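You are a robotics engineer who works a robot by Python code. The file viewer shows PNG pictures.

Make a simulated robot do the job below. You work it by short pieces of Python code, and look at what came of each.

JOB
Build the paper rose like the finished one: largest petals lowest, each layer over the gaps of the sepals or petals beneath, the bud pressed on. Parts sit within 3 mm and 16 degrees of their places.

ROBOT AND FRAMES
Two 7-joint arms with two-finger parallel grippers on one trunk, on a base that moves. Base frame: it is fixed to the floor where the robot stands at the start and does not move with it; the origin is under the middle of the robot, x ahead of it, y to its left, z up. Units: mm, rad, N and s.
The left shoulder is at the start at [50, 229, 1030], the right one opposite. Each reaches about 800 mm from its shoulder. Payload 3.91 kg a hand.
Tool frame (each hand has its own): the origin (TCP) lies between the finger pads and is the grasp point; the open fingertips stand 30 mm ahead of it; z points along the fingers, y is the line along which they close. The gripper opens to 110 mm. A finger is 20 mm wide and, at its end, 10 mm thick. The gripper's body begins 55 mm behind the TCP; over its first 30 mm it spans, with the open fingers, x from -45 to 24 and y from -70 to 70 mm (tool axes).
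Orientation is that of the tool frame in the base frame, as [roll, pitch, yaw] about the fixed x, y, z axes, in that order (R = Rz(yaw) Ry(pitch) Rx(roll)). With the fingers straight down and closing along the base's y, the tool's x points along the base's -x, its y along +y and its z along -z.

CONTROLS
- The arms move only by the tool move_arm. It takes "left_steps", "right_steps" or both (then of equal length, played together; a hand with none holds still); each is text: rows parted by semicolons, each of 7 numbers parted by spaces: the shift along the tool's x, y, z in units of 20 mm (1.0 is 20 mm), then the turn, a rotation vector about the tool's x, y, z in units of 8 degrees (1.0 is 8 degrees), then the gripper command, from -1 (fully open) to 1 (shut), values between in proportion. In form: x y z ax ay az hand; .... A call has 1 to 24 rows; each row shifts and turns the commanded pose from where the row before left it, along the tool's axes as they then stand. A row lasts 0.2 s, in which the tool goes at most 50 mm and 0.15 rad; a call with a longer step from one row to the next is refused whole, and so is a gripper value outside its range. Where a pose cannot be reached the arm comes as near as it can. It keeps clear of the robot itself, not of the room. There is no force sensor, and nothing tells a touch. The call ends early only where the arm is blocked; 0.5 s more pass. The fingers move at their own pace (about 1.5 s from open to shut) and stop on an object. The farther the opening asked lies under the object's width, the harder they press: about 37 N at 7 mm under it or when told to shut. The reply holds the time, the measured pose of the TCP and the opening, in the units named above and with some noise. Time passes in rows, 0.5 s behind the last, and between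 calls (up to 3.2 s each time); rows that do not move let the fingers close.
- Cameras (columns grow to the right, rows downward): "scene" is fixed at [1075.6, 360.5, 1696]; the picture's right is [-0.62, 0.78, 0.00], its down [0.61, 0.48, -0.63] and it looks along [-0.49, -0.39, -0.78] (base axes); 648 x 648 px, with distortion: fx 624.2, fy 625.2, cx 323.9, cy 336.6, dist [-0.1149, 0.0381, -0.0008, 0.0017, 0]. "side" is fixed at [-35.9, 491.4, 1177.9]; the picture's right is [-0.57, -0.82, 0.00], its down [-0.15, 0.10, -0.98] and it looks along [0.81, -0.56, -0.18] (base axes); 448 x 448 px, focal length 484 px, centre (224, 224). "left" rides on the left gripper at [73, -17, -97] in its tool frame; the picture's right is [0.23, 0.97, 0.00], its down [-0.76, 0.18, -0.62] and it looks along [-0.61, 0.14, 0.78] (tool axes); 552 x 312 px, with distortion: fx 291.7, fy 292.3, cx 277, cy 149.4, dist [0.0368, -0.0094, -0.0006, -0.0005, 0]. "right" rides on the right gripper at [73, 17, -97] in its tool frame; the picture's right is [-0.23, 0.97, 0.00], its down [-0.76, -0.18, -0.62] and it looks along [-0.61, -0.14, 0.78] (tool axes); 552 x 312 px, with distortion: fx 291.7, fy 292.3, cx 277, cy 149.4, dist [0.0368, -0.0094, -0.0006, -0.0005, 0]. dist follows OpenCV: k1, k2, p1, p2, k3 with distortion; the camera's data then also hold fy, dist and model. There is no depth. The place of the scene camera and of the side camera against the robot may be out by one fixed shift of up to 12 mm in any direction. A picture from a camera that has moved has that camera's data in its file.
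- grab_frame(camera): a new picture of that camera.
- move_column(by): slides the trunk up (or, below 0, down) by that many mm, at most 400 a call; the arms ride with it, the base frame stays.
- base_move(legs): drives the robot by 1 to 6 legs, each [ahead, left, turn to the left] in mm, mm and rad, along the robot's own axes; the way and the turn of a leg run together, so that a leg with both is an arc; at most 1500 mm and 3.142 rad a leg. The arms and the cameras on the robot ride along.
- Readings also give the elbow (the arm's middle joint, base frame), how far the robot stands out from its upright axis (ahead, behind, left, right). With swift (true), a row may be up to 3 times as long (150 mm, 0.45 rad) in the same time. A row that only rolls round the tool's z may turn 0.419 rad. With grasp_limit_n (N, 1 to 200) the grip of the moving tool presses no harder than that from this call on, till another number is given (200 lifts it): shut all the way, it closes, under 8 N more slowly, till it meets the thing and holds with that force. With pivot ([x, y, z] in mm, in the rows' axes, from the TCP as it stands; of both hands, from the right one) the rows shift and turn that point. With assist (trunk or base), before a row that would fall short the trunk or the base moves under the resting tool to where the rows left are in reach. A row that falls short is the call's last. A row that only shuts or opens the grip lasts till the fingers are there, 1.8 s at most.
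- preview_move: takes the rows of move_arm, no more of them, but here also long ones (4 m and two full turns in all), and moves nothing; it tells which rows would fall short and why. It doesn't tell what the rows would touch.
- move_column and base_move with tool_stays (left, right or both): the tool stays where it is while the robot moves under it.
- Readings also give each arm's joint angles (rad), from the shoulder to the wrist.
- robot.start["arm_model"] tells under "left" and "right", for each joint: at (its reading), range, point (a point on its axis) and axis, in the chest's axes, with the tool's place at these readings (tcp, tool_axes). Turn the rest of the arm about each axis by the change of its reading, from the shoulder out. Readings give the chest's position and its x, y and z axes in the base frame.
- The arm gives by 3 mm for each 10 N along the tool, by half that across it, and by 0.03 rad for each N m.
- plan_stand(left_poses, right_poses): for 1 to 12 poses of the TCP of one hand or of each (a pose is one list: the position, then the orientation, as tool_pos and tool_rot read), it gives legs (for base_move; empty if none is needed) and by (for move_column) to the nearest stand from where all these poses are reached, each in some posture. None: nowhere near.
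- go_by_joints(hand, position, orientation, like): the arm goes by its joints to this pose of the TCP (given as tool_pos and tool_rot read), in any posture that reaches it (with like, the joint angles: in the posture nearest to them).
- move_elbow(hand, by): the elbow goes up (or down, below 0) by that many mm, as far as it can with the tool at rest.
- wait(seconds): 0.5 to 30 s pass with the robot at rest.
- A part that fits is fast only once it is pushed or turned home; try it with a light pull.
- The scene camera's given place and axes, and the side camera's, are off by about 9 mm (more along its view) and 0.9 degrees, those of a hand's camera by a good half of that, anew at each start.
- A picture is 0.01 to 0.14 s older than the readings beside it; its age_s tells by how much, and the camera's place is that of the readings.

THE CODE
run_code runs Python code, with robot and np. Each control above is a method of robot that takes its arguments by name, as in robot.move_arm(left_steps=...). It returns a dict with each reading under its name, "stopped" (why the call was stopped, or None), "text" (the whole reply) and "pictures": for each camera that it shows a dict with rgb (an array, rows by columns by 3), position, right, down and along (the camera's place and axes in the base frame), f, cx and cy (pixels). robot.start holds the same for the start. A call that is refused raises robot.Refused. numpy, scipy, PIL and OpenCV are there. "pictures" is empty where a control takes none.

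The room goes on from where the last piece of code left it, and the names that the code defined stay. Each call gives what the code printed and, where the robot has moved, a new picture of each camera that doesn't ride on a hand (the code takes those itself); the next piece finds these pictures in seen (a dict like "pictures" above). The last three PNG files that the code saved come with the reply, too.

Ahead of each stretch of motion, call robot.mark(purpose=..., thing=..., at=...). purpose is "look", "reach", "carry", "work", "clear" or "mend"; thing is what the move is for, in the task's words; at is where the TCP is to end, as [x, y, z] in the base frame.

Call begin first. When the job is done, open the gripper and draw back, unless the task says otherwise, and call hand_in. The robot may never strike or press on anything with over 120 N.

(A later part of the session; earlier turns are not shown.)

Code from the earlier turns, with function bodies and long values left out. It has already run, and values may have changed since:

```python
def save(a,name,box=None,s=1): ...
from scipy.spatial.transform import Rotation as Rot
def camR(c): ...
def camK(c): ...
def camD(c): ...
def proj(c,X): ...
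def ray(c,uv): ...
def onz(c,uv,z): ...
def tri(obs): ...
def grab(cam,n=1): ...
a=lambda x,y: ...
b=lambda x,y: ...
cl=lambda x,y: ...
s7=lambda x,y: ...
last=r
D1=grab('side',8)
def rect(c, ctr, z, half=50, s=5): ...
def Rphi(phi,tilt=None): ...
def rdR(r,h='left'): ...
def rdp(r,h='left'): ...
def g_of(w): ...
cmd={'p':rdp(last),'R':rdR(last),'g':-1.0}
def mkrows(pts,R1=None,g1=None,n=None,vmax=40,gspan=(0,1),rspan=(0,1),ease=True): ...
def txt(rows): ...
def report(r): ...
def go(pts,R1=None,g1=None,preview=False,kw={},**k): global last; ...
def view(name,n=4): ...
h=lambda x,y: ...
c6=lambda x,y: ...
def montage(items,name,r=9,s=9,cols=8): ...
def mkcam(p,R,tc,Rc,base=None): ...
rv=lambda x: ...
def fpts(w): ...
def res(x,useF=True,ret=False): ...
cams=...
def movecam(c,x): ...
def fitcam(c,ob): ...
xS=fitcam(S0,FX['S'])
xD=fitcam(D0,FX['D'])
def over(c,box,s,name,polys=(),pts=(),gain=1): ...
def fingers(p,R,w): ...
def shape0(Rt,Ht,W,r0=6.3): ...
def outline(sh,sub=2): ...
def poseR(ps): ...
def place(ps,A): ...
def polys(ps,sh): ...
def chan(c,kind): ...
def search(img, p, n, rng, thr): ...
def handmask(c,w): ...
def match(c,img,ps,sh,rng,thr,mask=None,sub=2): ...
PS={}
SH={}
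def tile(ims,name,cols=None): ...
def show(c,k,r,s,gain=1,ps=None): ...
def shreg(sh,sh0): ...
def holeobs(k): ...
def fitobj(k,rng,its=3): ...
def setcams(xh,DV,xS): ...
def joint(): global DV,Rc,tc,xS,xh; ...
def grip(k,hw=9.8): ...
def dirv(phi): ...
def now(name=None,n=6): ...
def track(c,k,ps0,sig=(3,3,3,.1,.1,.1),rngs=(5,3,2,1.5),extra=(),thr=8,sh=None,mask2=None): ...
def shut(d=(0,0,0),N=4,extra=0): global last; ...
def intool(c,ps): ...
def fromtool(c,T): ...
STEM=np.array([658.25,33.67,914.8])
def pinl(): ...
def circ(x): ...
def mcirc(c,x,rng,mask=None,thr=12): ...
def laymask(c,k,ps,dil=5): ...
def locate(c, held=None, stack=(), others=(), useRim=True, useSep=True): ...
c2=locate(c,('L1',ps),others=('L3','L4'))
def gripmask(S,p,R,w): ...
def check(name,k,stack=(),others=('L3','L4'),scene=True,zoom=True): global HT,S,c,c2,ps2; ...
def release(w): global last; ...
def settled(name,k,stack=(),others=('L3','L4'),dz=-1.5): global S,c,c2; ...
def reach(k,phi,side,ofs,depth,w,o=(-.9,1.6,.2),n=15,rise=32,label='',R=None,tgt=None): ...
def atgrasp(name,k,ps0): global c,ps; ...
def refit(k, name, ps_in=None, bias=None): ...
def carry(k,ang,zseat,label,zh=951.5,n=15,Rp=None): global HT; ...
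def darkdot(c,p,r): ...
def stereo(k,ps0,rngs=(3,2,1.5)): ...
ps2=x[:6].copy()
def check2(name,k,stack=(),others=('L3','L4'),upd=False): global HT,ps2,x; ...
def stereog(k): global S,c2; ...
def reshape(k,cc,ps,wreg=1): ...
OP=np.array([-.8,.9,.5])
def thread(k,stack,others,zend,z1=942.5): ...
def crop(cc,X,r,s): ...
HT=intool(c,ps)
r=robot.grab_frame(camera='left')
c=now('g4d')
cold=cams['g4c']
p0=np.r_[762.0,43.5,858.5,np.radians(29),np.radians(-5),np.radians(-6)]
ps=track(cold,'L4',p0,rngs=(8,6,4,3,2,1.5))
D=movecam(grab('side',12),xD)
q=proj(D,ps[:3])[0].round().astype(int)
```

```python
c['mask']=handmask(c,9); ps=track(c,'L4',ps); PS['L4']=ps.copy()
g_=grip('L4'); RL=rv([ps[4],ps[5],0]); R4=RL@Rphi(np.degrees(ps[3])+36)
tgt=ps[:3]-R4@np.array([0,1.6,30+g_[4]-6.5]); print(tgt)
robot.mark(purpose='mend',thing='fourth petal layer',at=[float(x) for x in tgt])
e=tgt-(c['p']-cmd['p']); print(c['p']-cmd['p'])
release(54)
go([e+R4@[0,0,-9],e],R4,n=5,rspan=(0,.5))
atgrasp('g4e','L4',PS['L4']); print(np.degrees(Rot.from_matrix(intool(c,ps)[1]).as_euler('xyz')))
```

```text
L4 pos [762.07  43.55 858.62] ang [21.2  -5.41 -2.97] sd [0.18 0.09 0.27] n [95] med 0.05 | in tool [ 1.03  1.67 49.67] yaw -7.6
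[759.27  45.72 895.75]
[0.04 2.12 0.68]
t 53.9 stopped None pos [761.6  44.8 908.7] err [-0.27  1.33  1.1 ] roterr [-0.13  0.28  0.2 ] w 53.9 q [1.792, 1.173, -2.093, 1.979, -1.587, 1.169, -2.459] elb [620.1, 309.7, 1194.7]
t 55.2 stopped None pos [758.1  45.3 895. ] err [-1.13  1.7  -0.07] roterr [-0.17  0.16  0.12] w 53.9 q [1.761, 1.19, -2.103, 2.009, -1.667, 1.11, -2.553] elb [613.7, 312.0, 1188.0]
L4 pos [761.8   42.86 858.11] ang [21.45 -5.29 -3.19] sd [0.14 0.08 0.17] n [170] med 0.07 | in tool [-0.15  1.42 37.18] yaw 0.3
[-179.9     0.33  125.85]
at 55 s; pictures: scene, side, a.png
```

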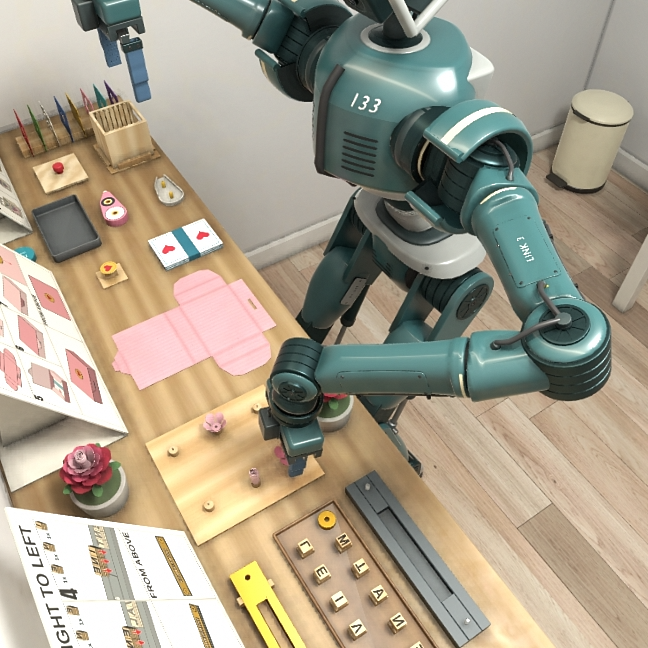

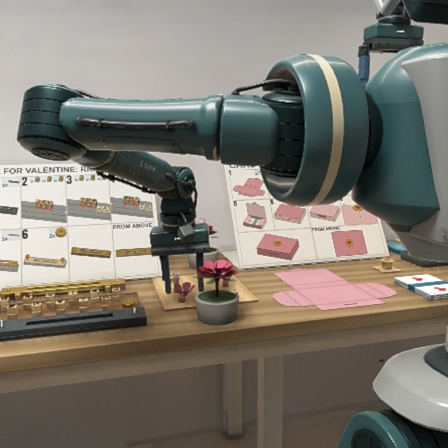

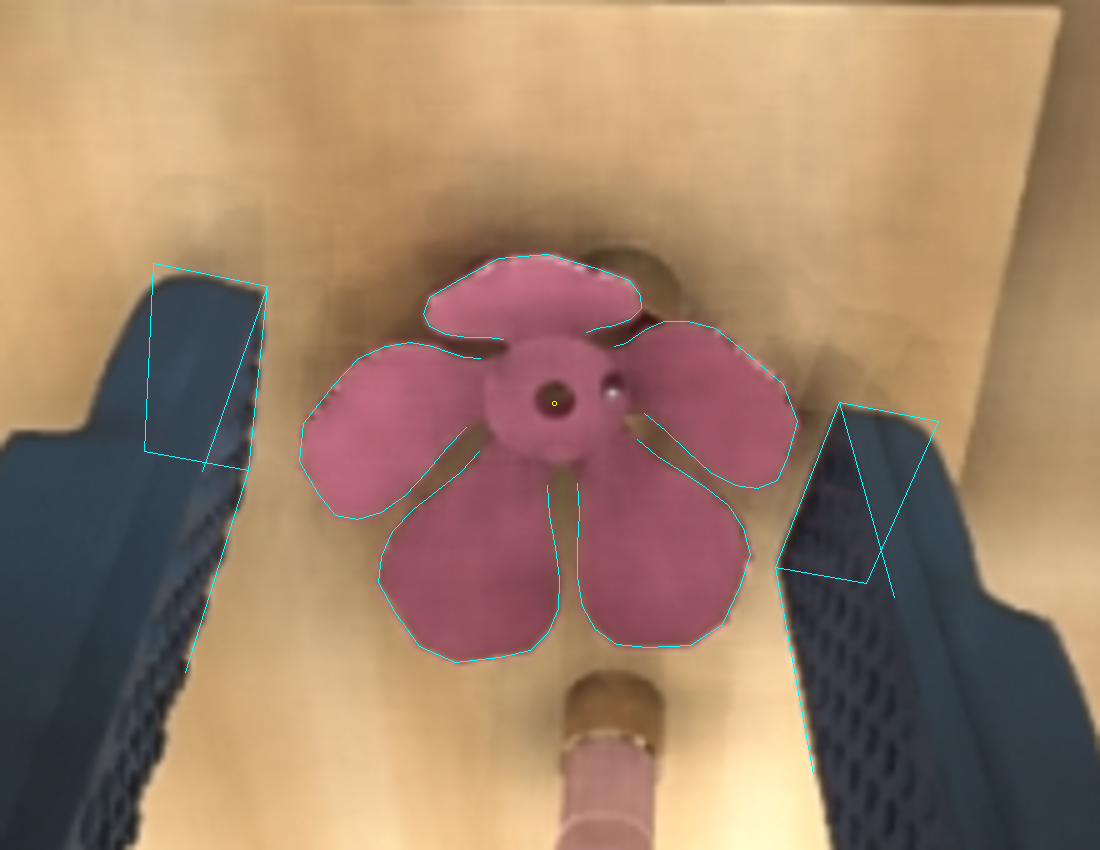

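```python
shut((0,0,0),14)
atgrasp('g4f','L4',ps); print(np.degrees(Rot.from_matrix(intool(c,ps)[1]).as_euler('xyz')))
HT=intool(c,ps)
if abs(last['left_grip_width']-42.5)<2:
    go([cmd['p']+[0,0,4]],n=6,ease=False)
    p_=ps.copy(); p_[2]+=2
    atgrasp('g4g','L4',p_); print(np.degrees(Rot.from_matrix(intool(c,ps)[1]).as_euler('xyz')))
```

```text
t 56.7 stopped None pos [758.   45.1 895.1] err [-1.23  1.5   0.03] roterr [-0.17  0.16  0.12] w 42.7 q [1.761, 1.19, -2.101, 2.011, -1.667, 1.11, -2.553] elb [613.7, 312.0, 1188.0]
L4 pos [761.75  43.05 858.42] ang [21.55 -5.59 -3.11] sd [0.18 0.11 0.24] n [144] med 0.07 | in tool [-0.04  1.74 36.94] yaw 0.4
[179.86   0.16 125.74]
t 58.1 stopped None pos [757.5  45.6 896.3] err [-1.73  2.   -2.77] roterr [0.16 0.15 0.15] w 42.6 q [1.765, 1.19, -2.101, 2.014, -1.669, 1.121, -2.548] elb [613.7, 312.0, 1188.0]
L4 pos [761.77  43.24 860.33] ang [21.42 -7.12 -4.81] sd [0.18 0.11 0.24] n [144] med 0.08 | in tool [-0.61  1.59 37.2 ] yaw 0.3
[177.66   1.12 125.86]
at 58 s; pictures: scene, side, a.png
```

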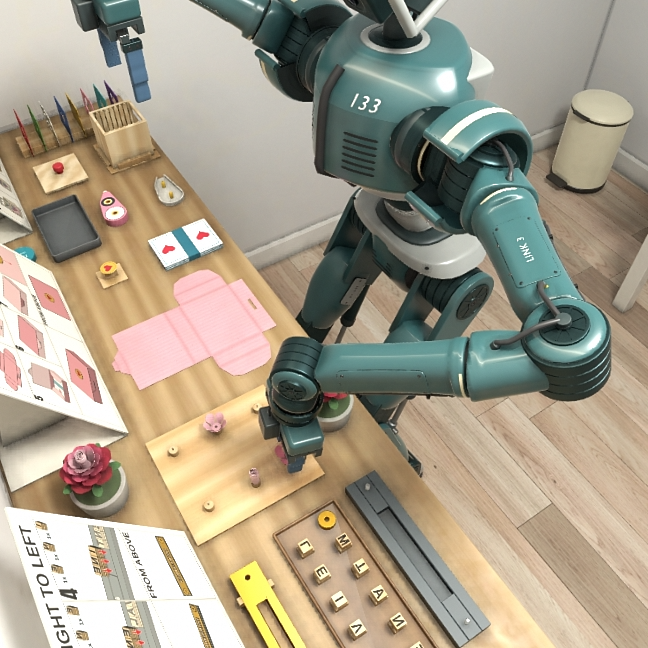

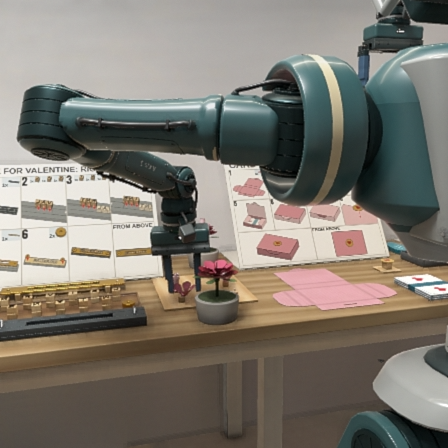

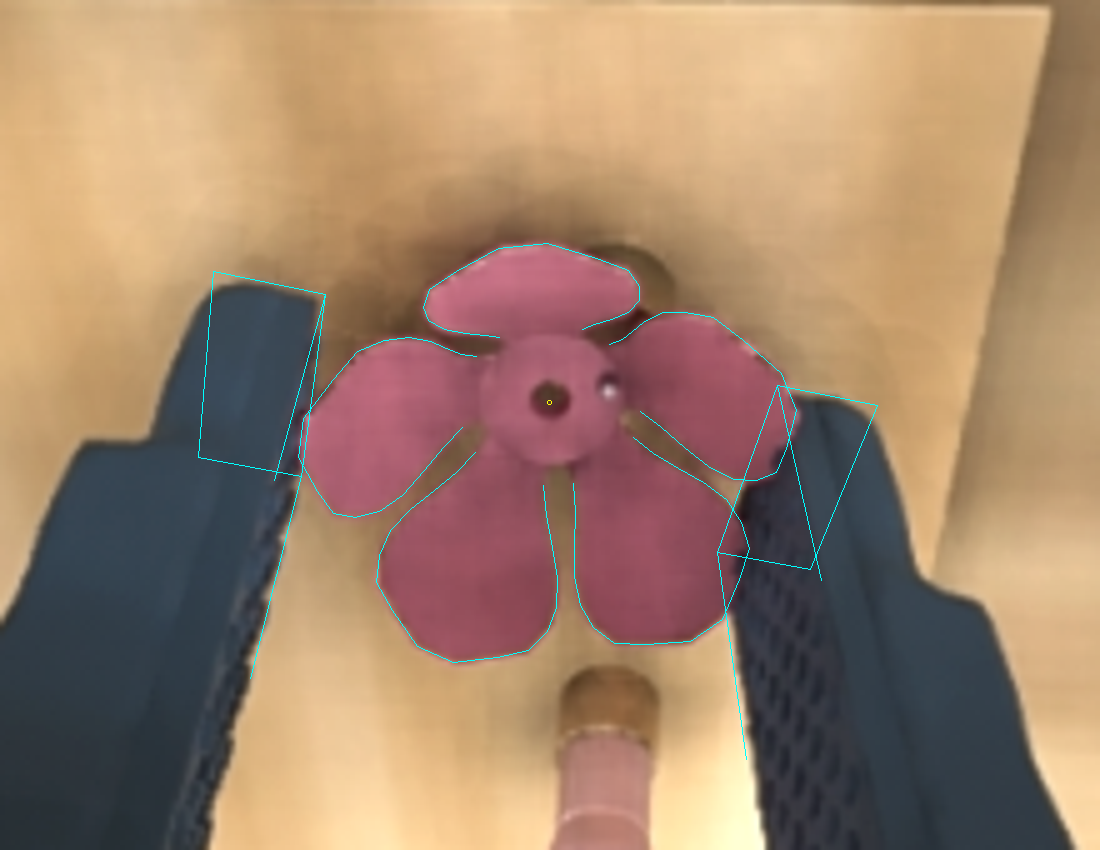

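```python
r=robot.wait(seconds=0.5); last=r; report(r)
atgrasp('g4h','L4',ps); print(np.degrees(Rot.from_matrix(intool(c,ps)[1]).as_euler('xyz')))
tile([crop(cams[n_],cams[n_]['p']+cams[n_]['R']@[0,2,37],20,12) for n_ in('g4f','g4g','g4h')],'c.png')
```

```text
t 58.6 stopped None pos [759.   44.3 897.1] err [-0.23  0.7  -1.97] roterr [0.15 0.36 0.14] w 42.6 q [1.765, 1.185, -2.098, 2.011, -1.662, 1.124, -2.55] elb [619.6, 312.0, 1187.9]
L4 pos [762.04  43.02 860.26] ang [20.69 -5.93 -3.66] sd [0.18 0.11 0.24] n [144] med 0.06 | in tool [ 0.03  1.75 37.71] yaw -0.4
[179.13   0.6  126.59]
at 59 s; pictures: scene, side, a.png, c.png
```

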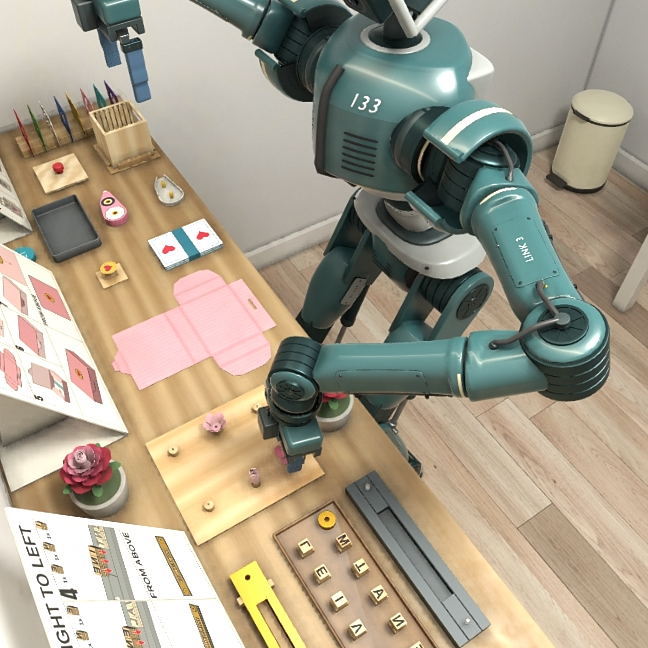

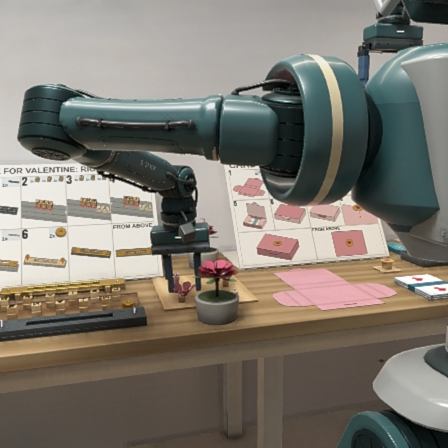

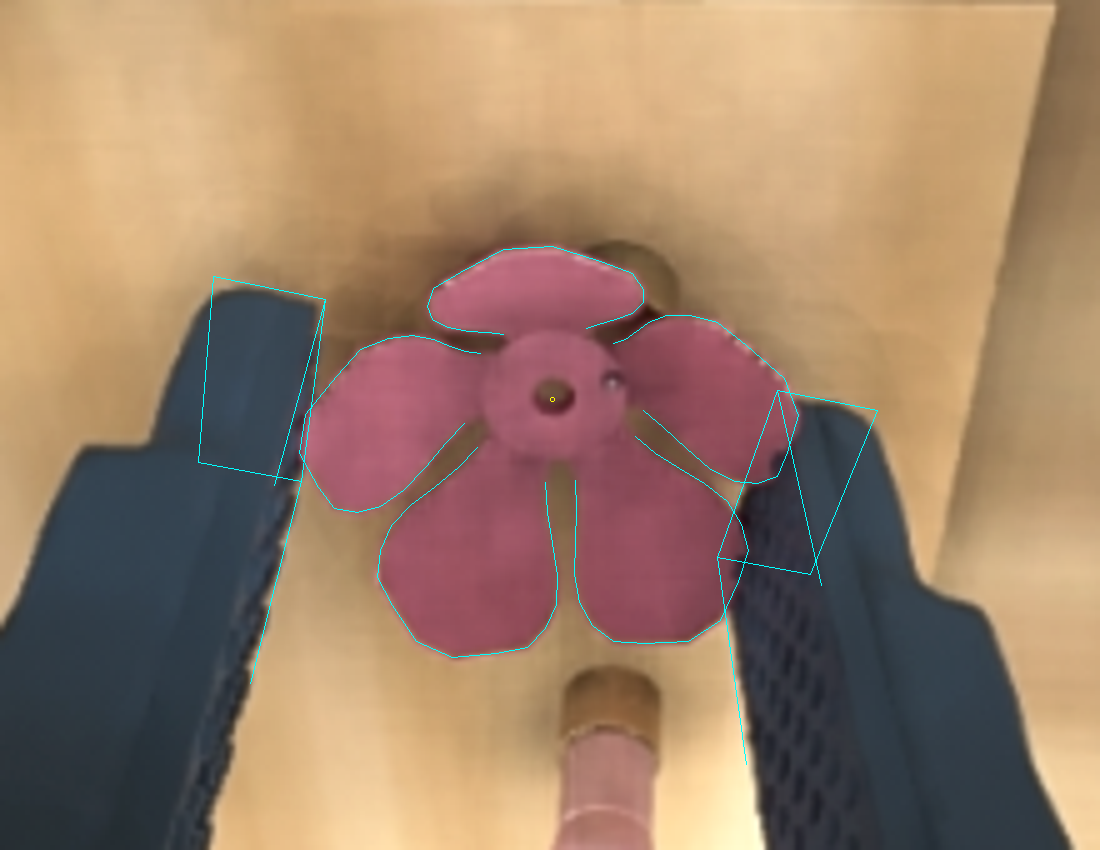

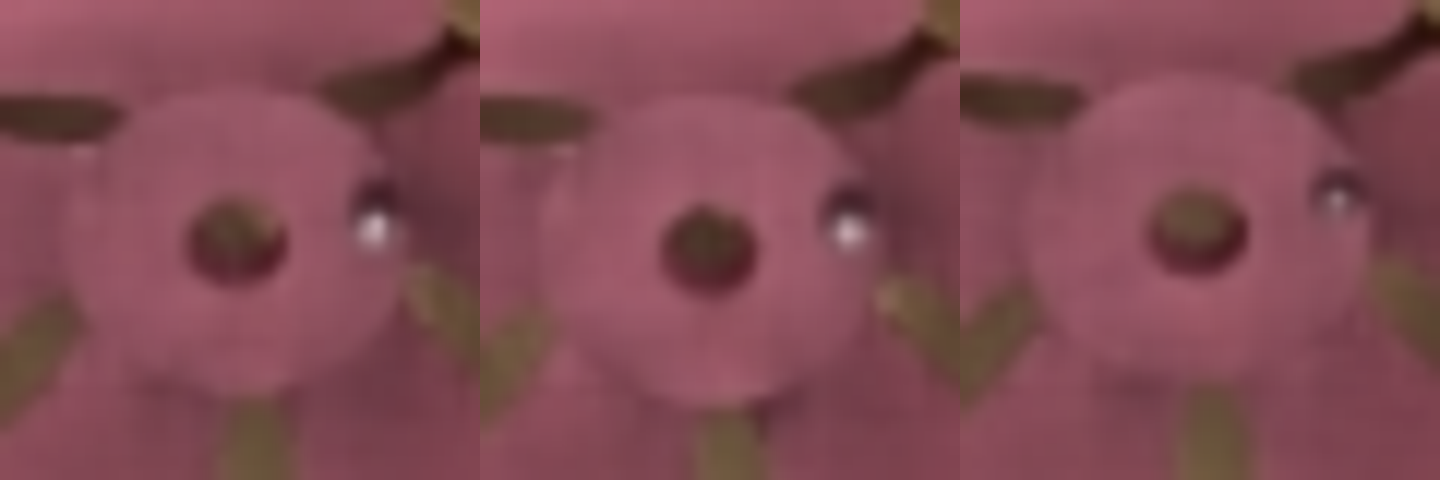

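```python
go([cmd['p']+[0,0,4.5]],n=12,ease=False,kw=dict(grasp_limit_n=18))
p_=ps.copy(); p_[2]+=3
atgrasp('g4i','L4',p_); print(np.degrees(Rot.from_matrix(intool(c,ps)[1]).as_euler('xyz')))
tile([crop(cams[n_],cams[n_]['p']+cams[n_]['R']@[0,2,37],20,12) for n_ in('g4g','g4h','g4i')],'c.png')
```

```text
t 61.4 stopped None pos [757.8  45.1 905. ] err [-1.43  1.5   1.43] roterr [0.03 0.16 0.19] w 42.6 q [1.778, 1.201, -2.089, 2.021, -1.653, 1.14, -2.557] elb [613.3, 312.1, 1187.3]
L4 pos [761.15  43.71 866.56] ang [20.64 -5.63 -3.29] sd [0.18 0.11 0.24] n [140] med 0.09 | in tool [ 0.15  1.76 37.95] yaw -0.5
[179.66   0.27 126.64]
at 61 s; pictures: scene, side, a.png, c.png
```

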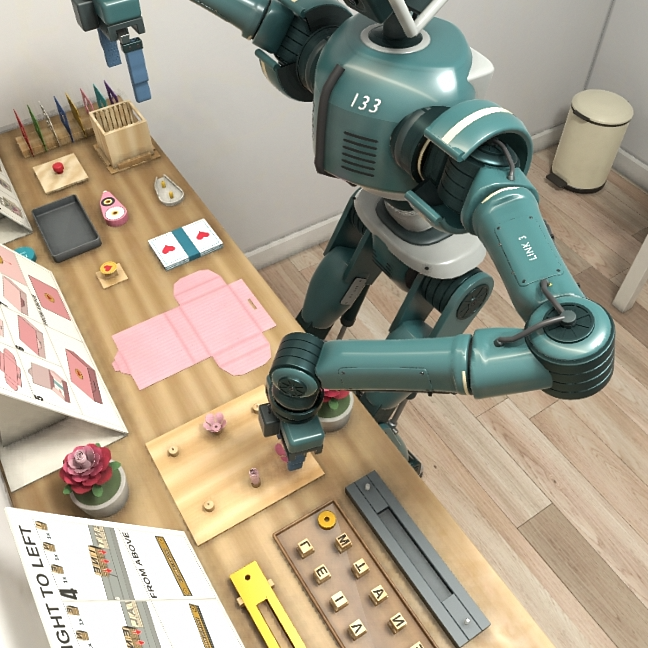

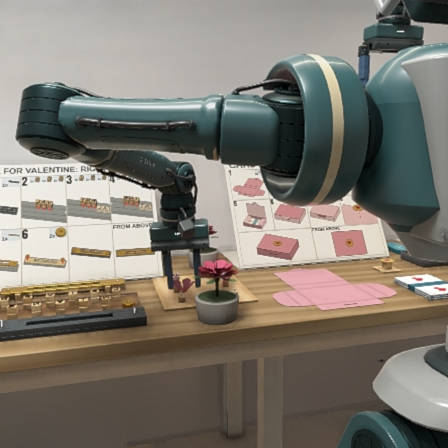

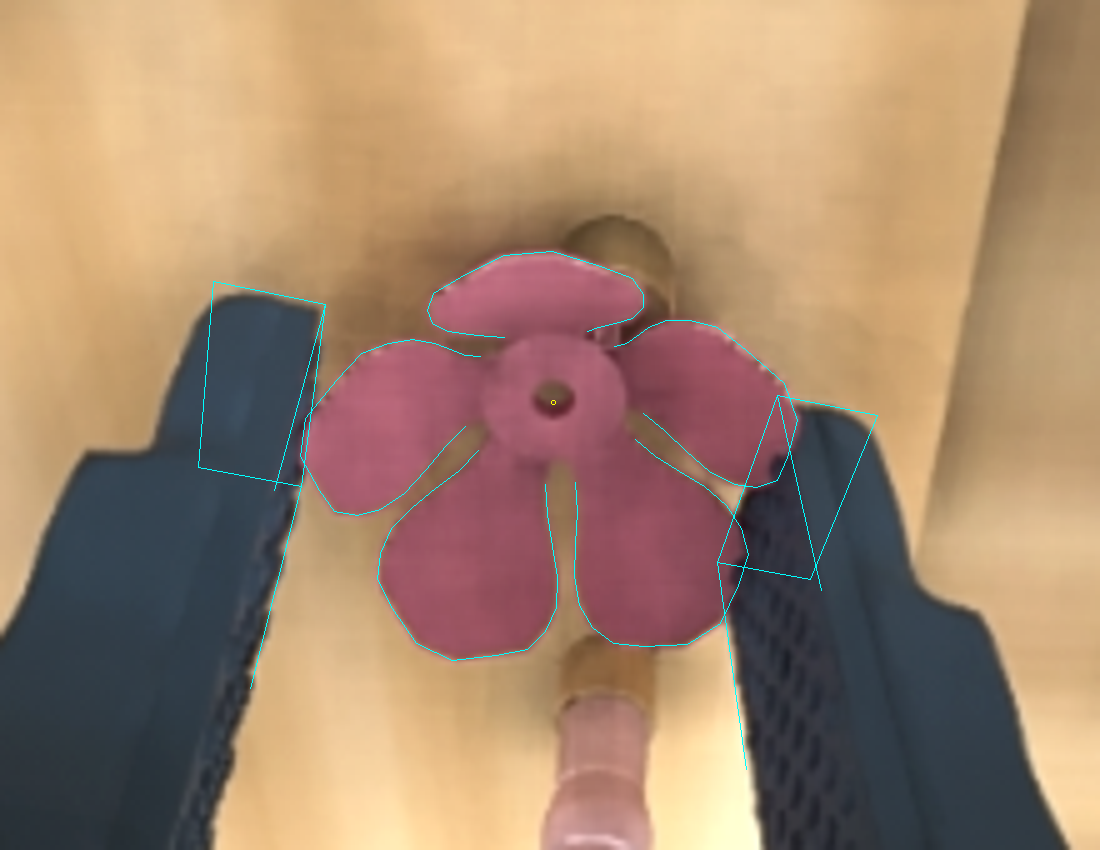

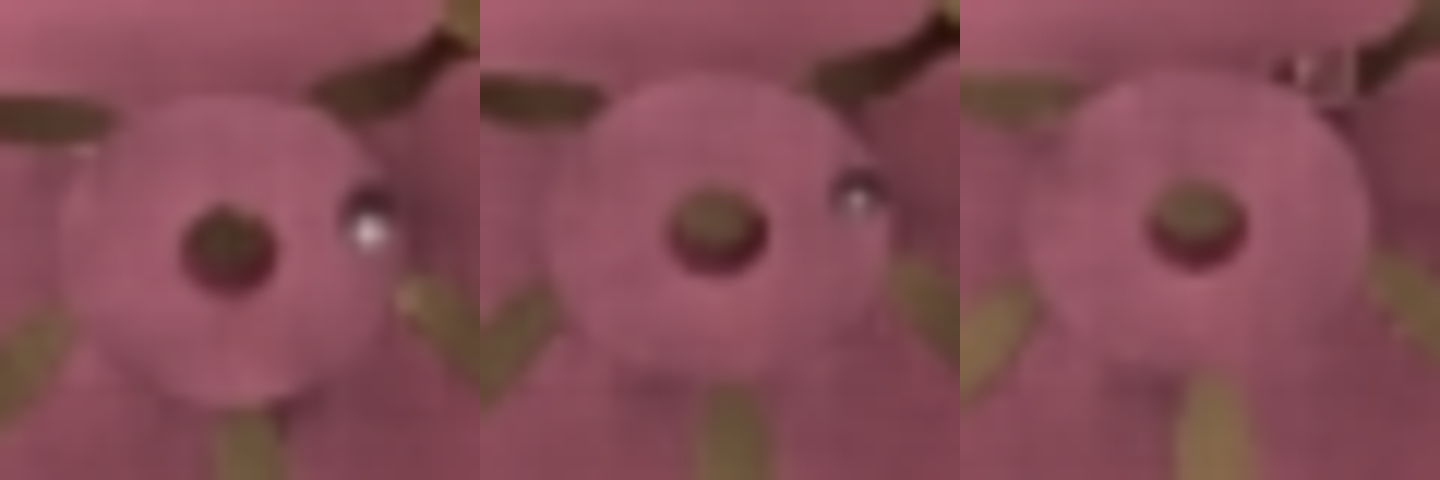

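```python
HT=intool(c,ps); Rp=Rphi(89.8); zh=951.8
e=np.r_[STEM[:2],zh]-Rp@HT[0]-OP; p0=cmd['p'].copy(); dxy=(e-p0)*[1,1,0]; L=np.linalg.norm(dxy); uu=dxy/L
pts=[p0+[0,0,12],p0+uu*4+[0,0,50],np.r_[(p0+uu*30)[:2],e[2]+3],e-uu*22+[0,0,9],e]
robot.mark(purpose='carry',thing='fourth petal layer',at=[float(x_) for x_ in np.r_[STEM[:2],932]-Rp@HT[0]])
go(pts,Rp,preview=True,n=11,rspan=(.1,.9)); go(pts,Rp,n=11,rspan=(.1,.9),kw=dict(grasp_limit_n=5))
check2('h4','L4',('L1','L2','L3'),others=(),upd=True)
```

```text
every row is in reach
t 63.9 stopped None pos [659.4  33.3 990. ] err [0.21 2.29 0.75] roterr [-0.03  0.06  0.05] w 43.2 q [1.967, 1.246, -1.981, 2.379, -1.508, 1.461, -1.702] elb [601.4, 326.6, 1210.0]
L4 pos [659.13  34.69 951.67] ang [53.16  0.08 -0.07] sd [0.32 0.08 0.41] n [85] med 0.11 | in tool [ 0.15  1.81 38.08] yaw -0.7
locate [ 0.18 -0.54  0.22] [-0.    0.04 -0.05] {'L3': 79, 'L2': 30, 'L1': 28, 'sep': 48, 'rim': 22} med 0.12
HOLE [659.28  34.14 951.89] [53.1   0.07 -0.02] minus stem [1.03 0.47] | tool-cmd [0.27 1.33 0.72]
stereo [658.25  33.91 953.69] [53.06 -0.01  0.02] scale -1.3326891341536748 minus stem [-0.    0.24] tool [ 1.19  1.57 36.28] [85, 11]
hole dots (array([658.82,  34.09, 952.57]), [array([-0.,  0.]), array([0., 0.])])
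at 64 s; pictures: scene, side, a.png, b.png
```

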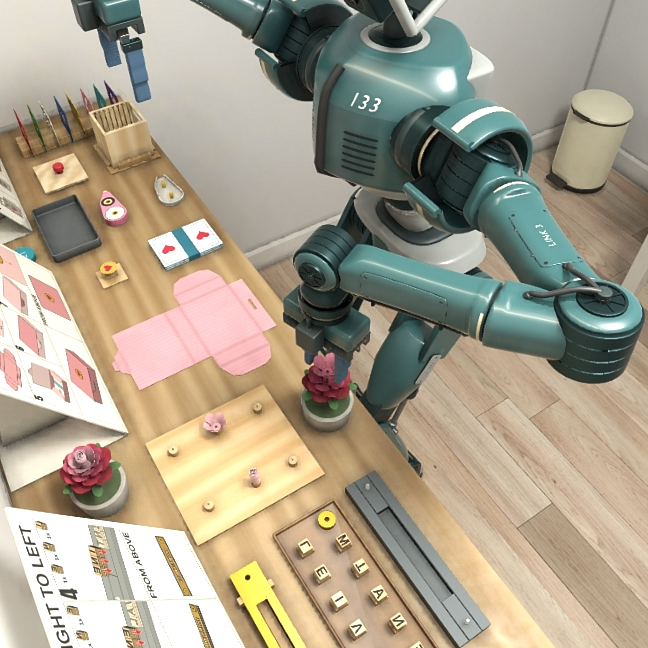

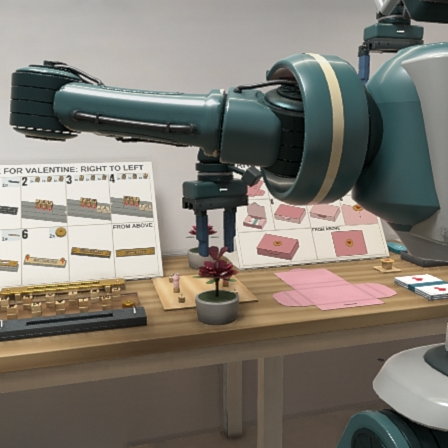

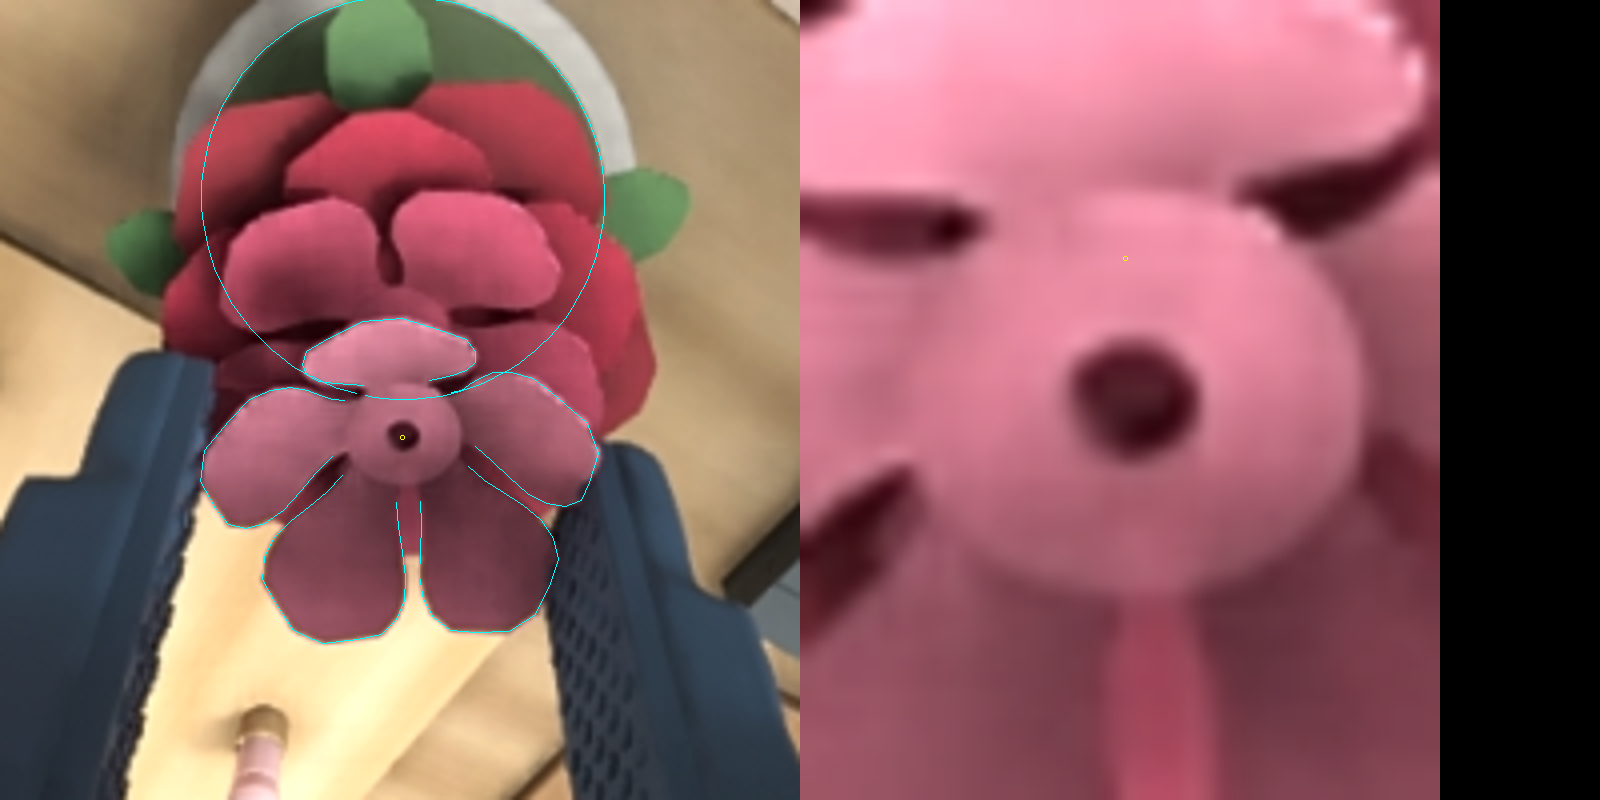

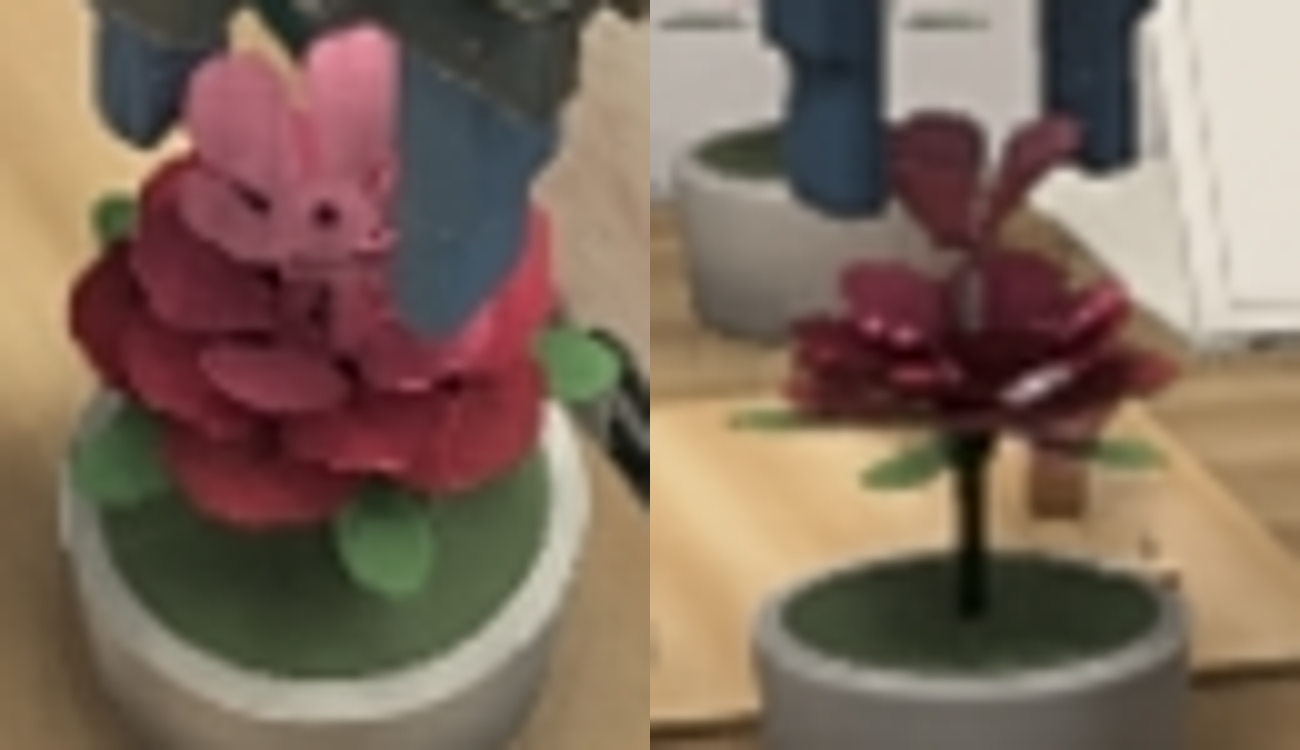

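```python
SH['L4']=SH['L4']*1.007; ps2[:3]=[658.78,34.03,952.8]; HT=intool(c2,ps2)
d=np.r_[(STEM[:2]-ps2[:2])*.9,943.5-ps2[2]]
go([cmd['p']+d*[1,1,.3],cmd['p']+d],n=4)
check2('t4','L4',('L1','L2','L3'),others=())
```

```text
t 65.2 stopped None pos [657.7  31.7 980. ] err [-1.02  1.01  0.05] roterr [-0.03  0.11  0.05] w 43.2 q [1.96, 1.239, -2.021, 2.381, -1.543, 1.426, -1.695] elb [602.5, 327.9, 1214.3]
L4 pos [657.76  34.34 942.85] ang [53.26  0.08 -0.03] sd [0.26 0.08 0.35] n [91] med 0.09 | in tool [ 0.71  1.67 37.12] yaw -0.6
locate [-0.21 -1.03  0.57] [-0.02  0.09 -0.05] {'L3': 44, 'L2': 28, 'L1': 25, 'sep': 53, 'rim': 30} med 0.12
HOLE [657.5   33.29 943.42] [53.21  0.06  0.06] minus stem [-0.75 -0.38] | tool-cmd [-0.45  0.95  0.59]
stereo [658.51  33.49 941.65] [53.2  -0.02 -0.02] scale 1.3834267303379568 minus stem [ 0.26 -0.18] tool [-0.31  1.87 38.9 ] [91, 4]
hole dots (array([658.33,  33.35, 941.74]), [array([-0.,  0.]), array([0., 0.])])
at 65 s; pictures: scene, side, a.png, b.png
```

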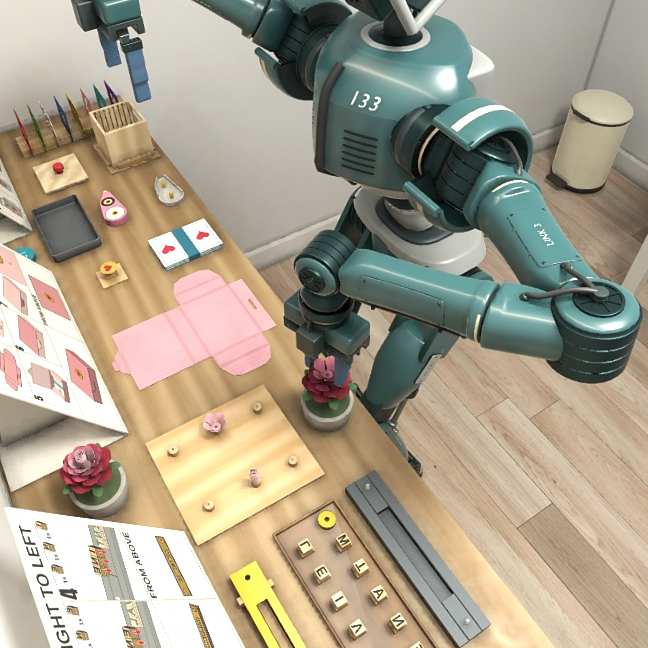

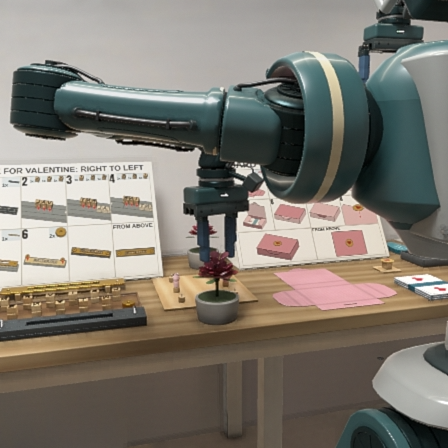

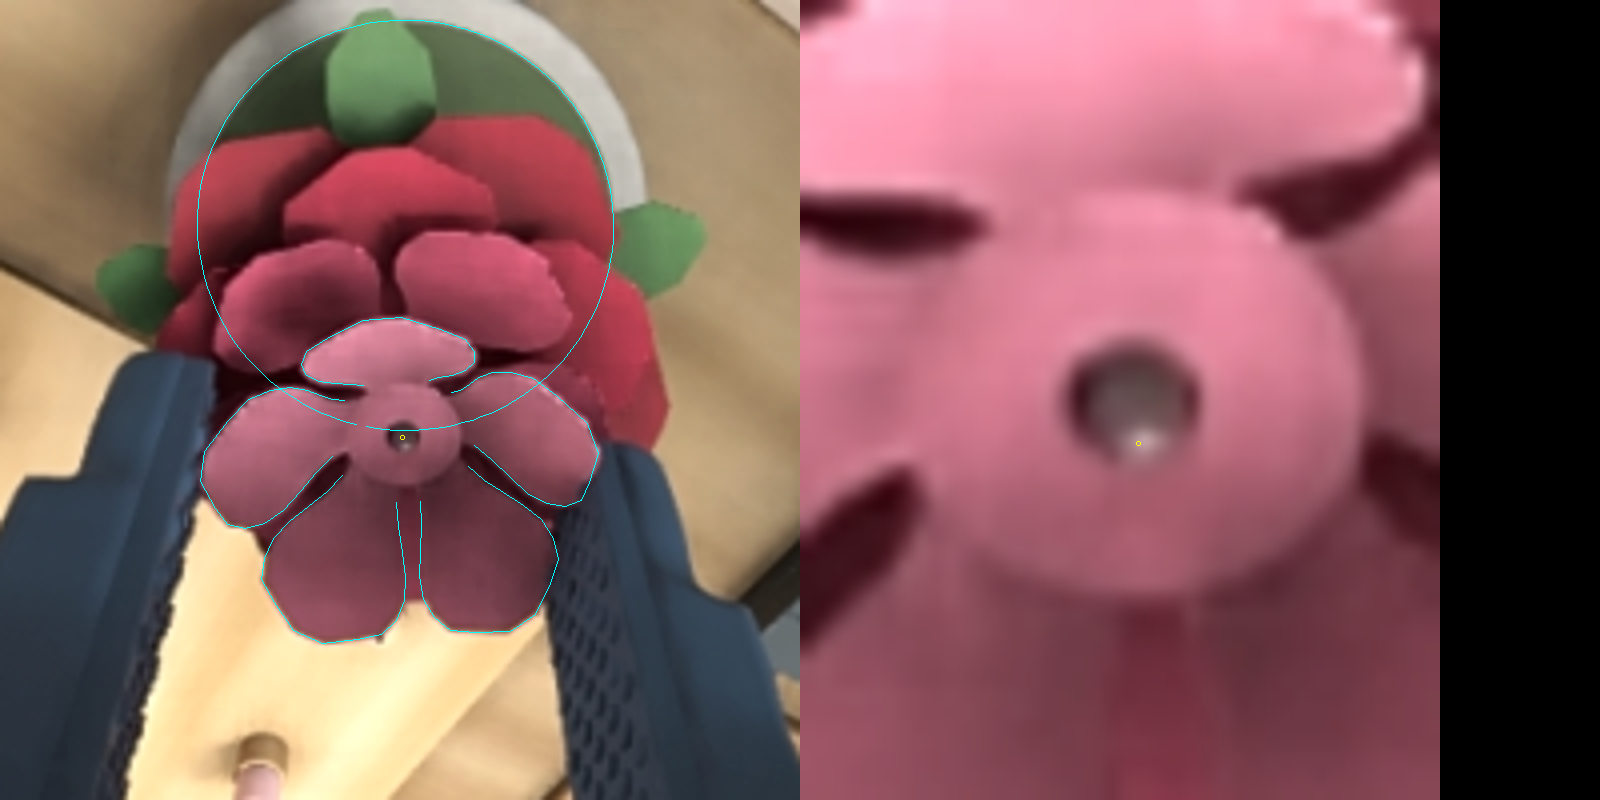

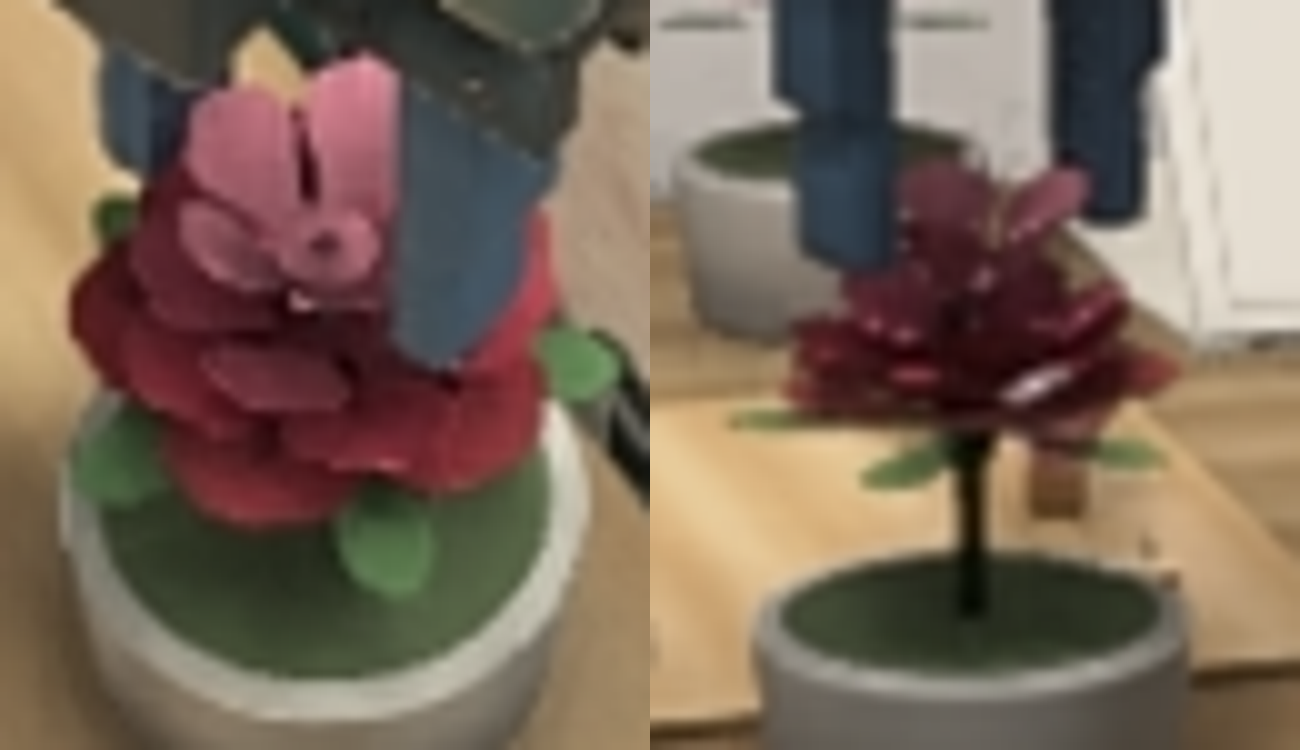

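```python
SH['L4']=SH['L4']*1.006
go([cmd['p']+[0.1,0.2,-7.7]],n=3)
check2('u4','L4',('L1','L2','L3'),others=())
robot.mark(purpose='clear',thing='fourth petal layer',at=[658,32,1000])
release(52)
p_=settled('s4','L4',('L1','L2','L3'),others=(),dz=-4); x=stereo('L4',p_)
```

```text
t 66.0 stopped None pos [658.   31.1 973.9] err [-0.82  0.21  1.65] roterr [-0.03  0.11  0.05] w 43.2 q [1.939, 1.237, -2.032, 2.379, -1.567, 1.408, -1.691] elb [603.2, 322.1, 1208.4]
L4 pos [658.47  34.36 935.1 ] ang [53.15 -0.19 -0.13] sd [0.27 0.1  0.38] n [82] med 0.08 | in tool [ 0.29  1.7  37.77] yaw -0.7
locate [-0.52 -1.07 -0.21] [ 0.03  0.08 -0.07] {'L3': 28, 'L2': 27, 'L1': 25, 'sep': 54, 'rim': 32} med 0.13
HOLE [657.9   33.3  934.89] [53.08 -0.16 -0.05] minus stem [-0.35 -0.37] | tool-cmd [-0.56  0.71  0.41]
stereo [657.29  33.14 935.97] [53.   -0.26 -0.01] scale -0.7191610137410218 minus stem [-0.96 -0.53] tool [ 0.91  1.54 36.69] [82, 11]
hole dots (array([658.2 ,  32.85, 935.  ]), [array([ 0.4, -0.1]), array([-0.1, -0. ])])
t 66.6 stopped None pos [657.9  31.  974. ] err [-0.92  0.11  1.75] roterr [-0.03  0.11  0.05] w 52.0 q [1.939, 1.237, -2.032, 2.379, -1.567, 1.408, -1.691] elb [603.2, 322.1, 1208.4]
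L4 pos [658.27  34.27 930.27] ang [52.92 -1.72  0.09] sd [0.21 0.12 0.34] n [81] med 0.12 | in tool [ 0.43  1.65 42.63] yaw -0.9
locate [-0.47 -1.13 -0.37] [ 0.09  0.05 -0.1 ] {'L3': 36, 'L2': 30, 'L1': 24, 'sep': 51, 'rim': 32} med 0.14
L4 pos [657.46  33.05 930.41] ang [52.62 -2.15  0.25] sd [0.17 0.11 0.25] n [79, 8] med 0.14 | in tool [ 0.74  1.5  42.12] yaw -1.1
SETTLED [657.46  33.05 930.41] 52.62062318297278 [-2.15  0.25]
stereo [657.33  33.06 930.75] [52.74 -1.87  0.08] scale -0.46927737924166557 minus stem [-0.92 -0.61] tool [ 0.87  1.5  41.79] [80, 7]
at 67 s; pictures: scene, side, a.png, b.png
```

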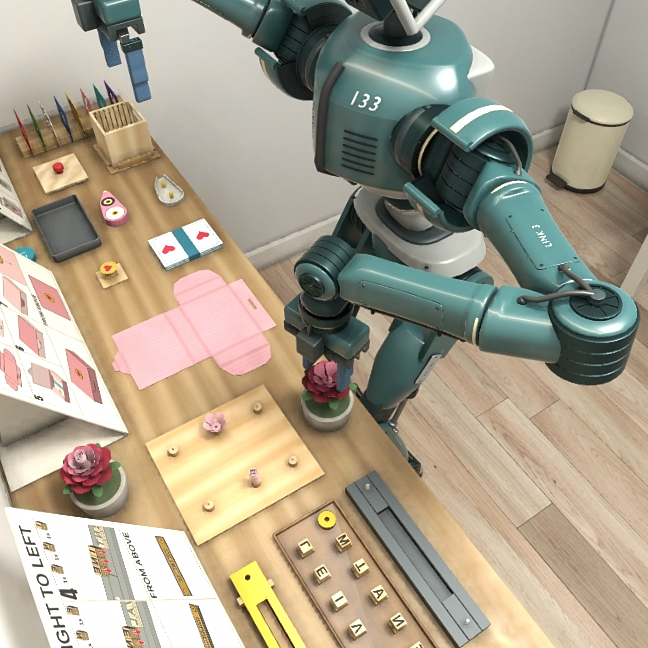

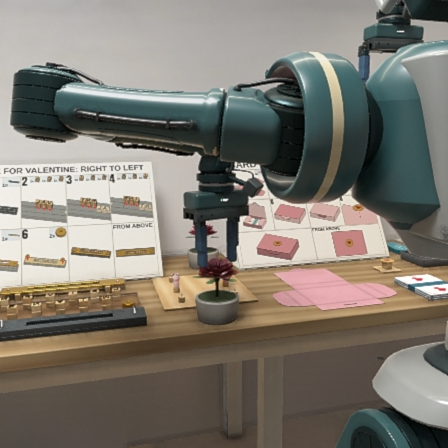

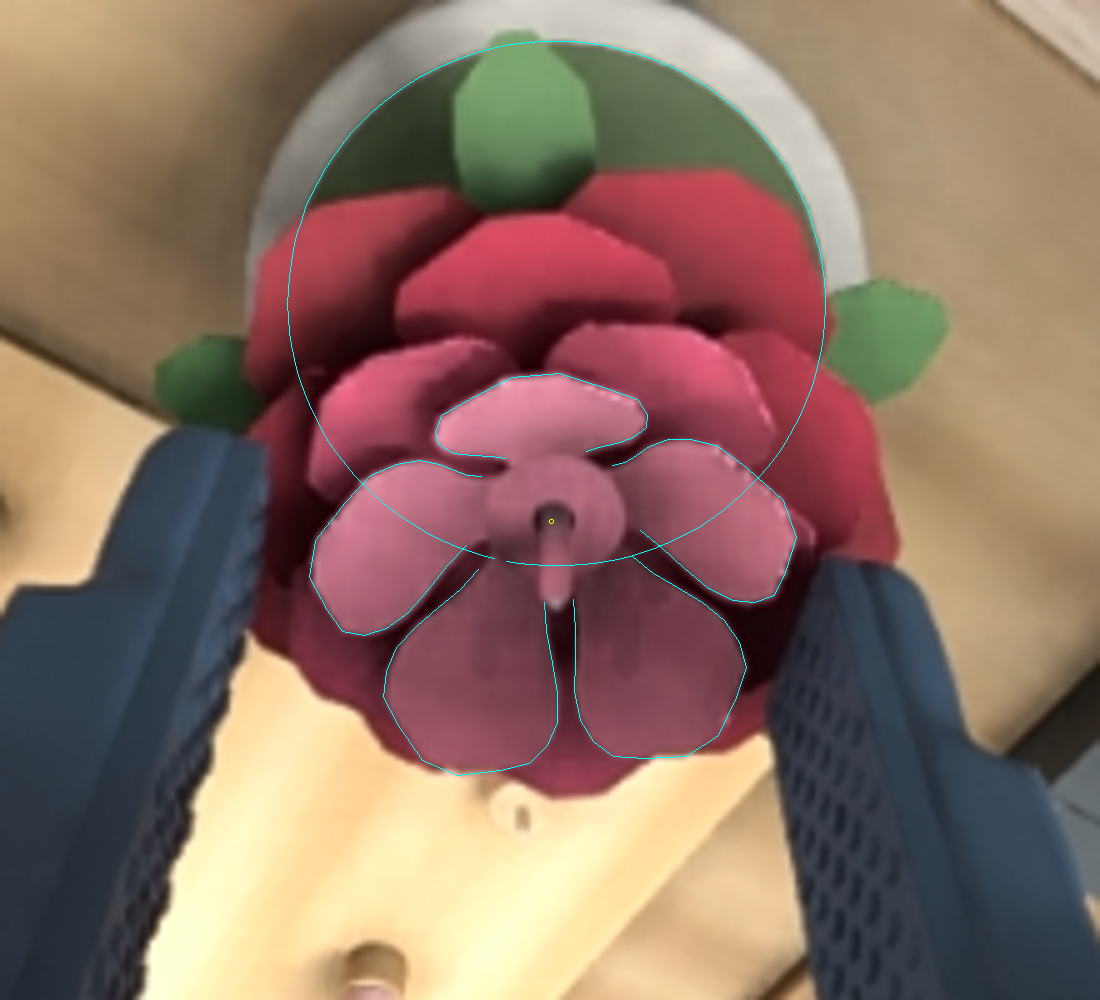

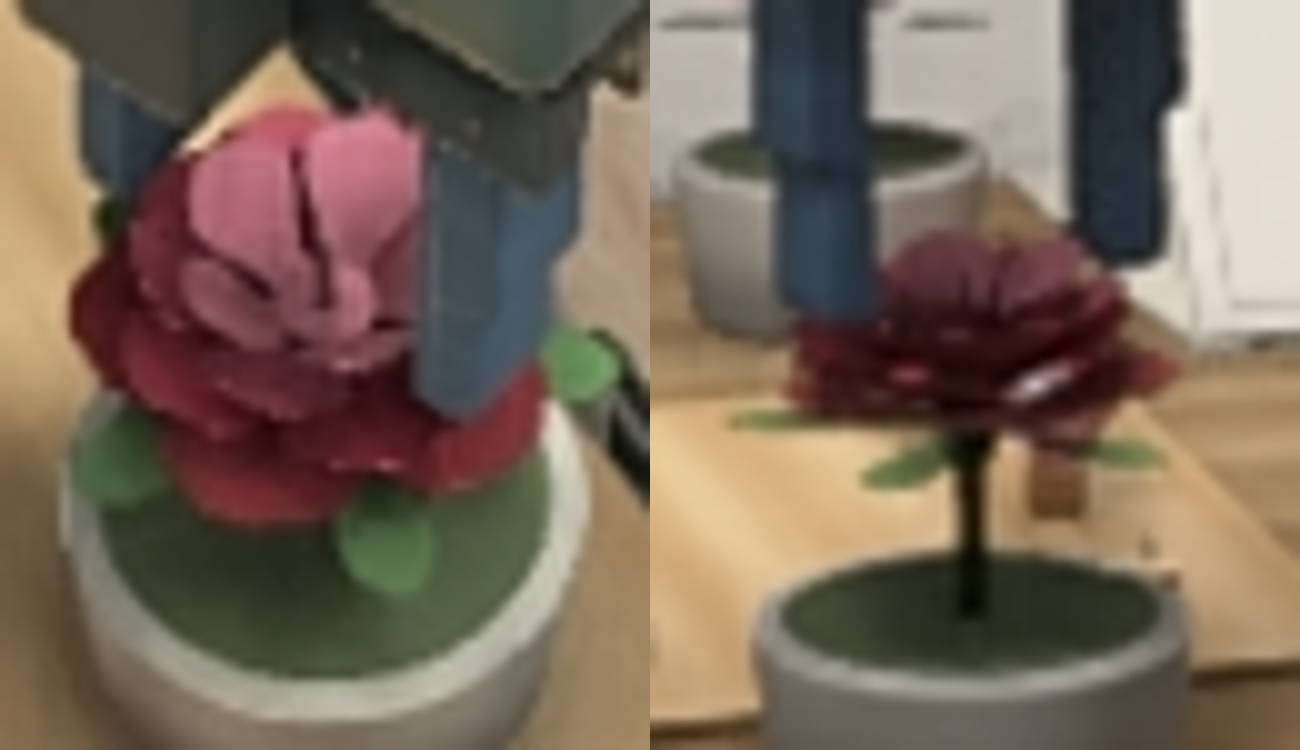

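```python
PS['L4']=p_.copy(); PS['L4'][:3]=[657.7,33.15,930.3]
PS['L5'][4:]=0; PS['L5'][:3]=[792.5,-78.7,855.9]
reach('L5',120.0,1,1.1,4.3,48,o=(-.6,1.0,.4),n=13,rise=20,label='smallest petal layer')
atgrasp('g5','L5',PS['L5']); print(np.degrees(Rot.from_matrix(intool(c,ps)[1]).as_euler('xyz')))
```

```text
every row is in reach
t 69.7 stopped None pos [791.6 -76.9 895.4] err [-0.95  1.85  0.35] roterr [-0.09  0.08 -0.06] w 48.9 q [1.698, 0.709, -2.018, 1.693, -1.511, 1.201, -1.33] elb [697.4, 185.4, 1192.0]
L5 pos [793.56 -77.22 856.54] ang [48.57  0.28 -0.74] sd [0.22 0.21 0.35] n [134] med 0.29 | in tool [-0.72 -1.08 38.9 ] yaw 0.6
[179.59   0.72 161.37]
at 70 s; pictures: scene, side, a.png
```

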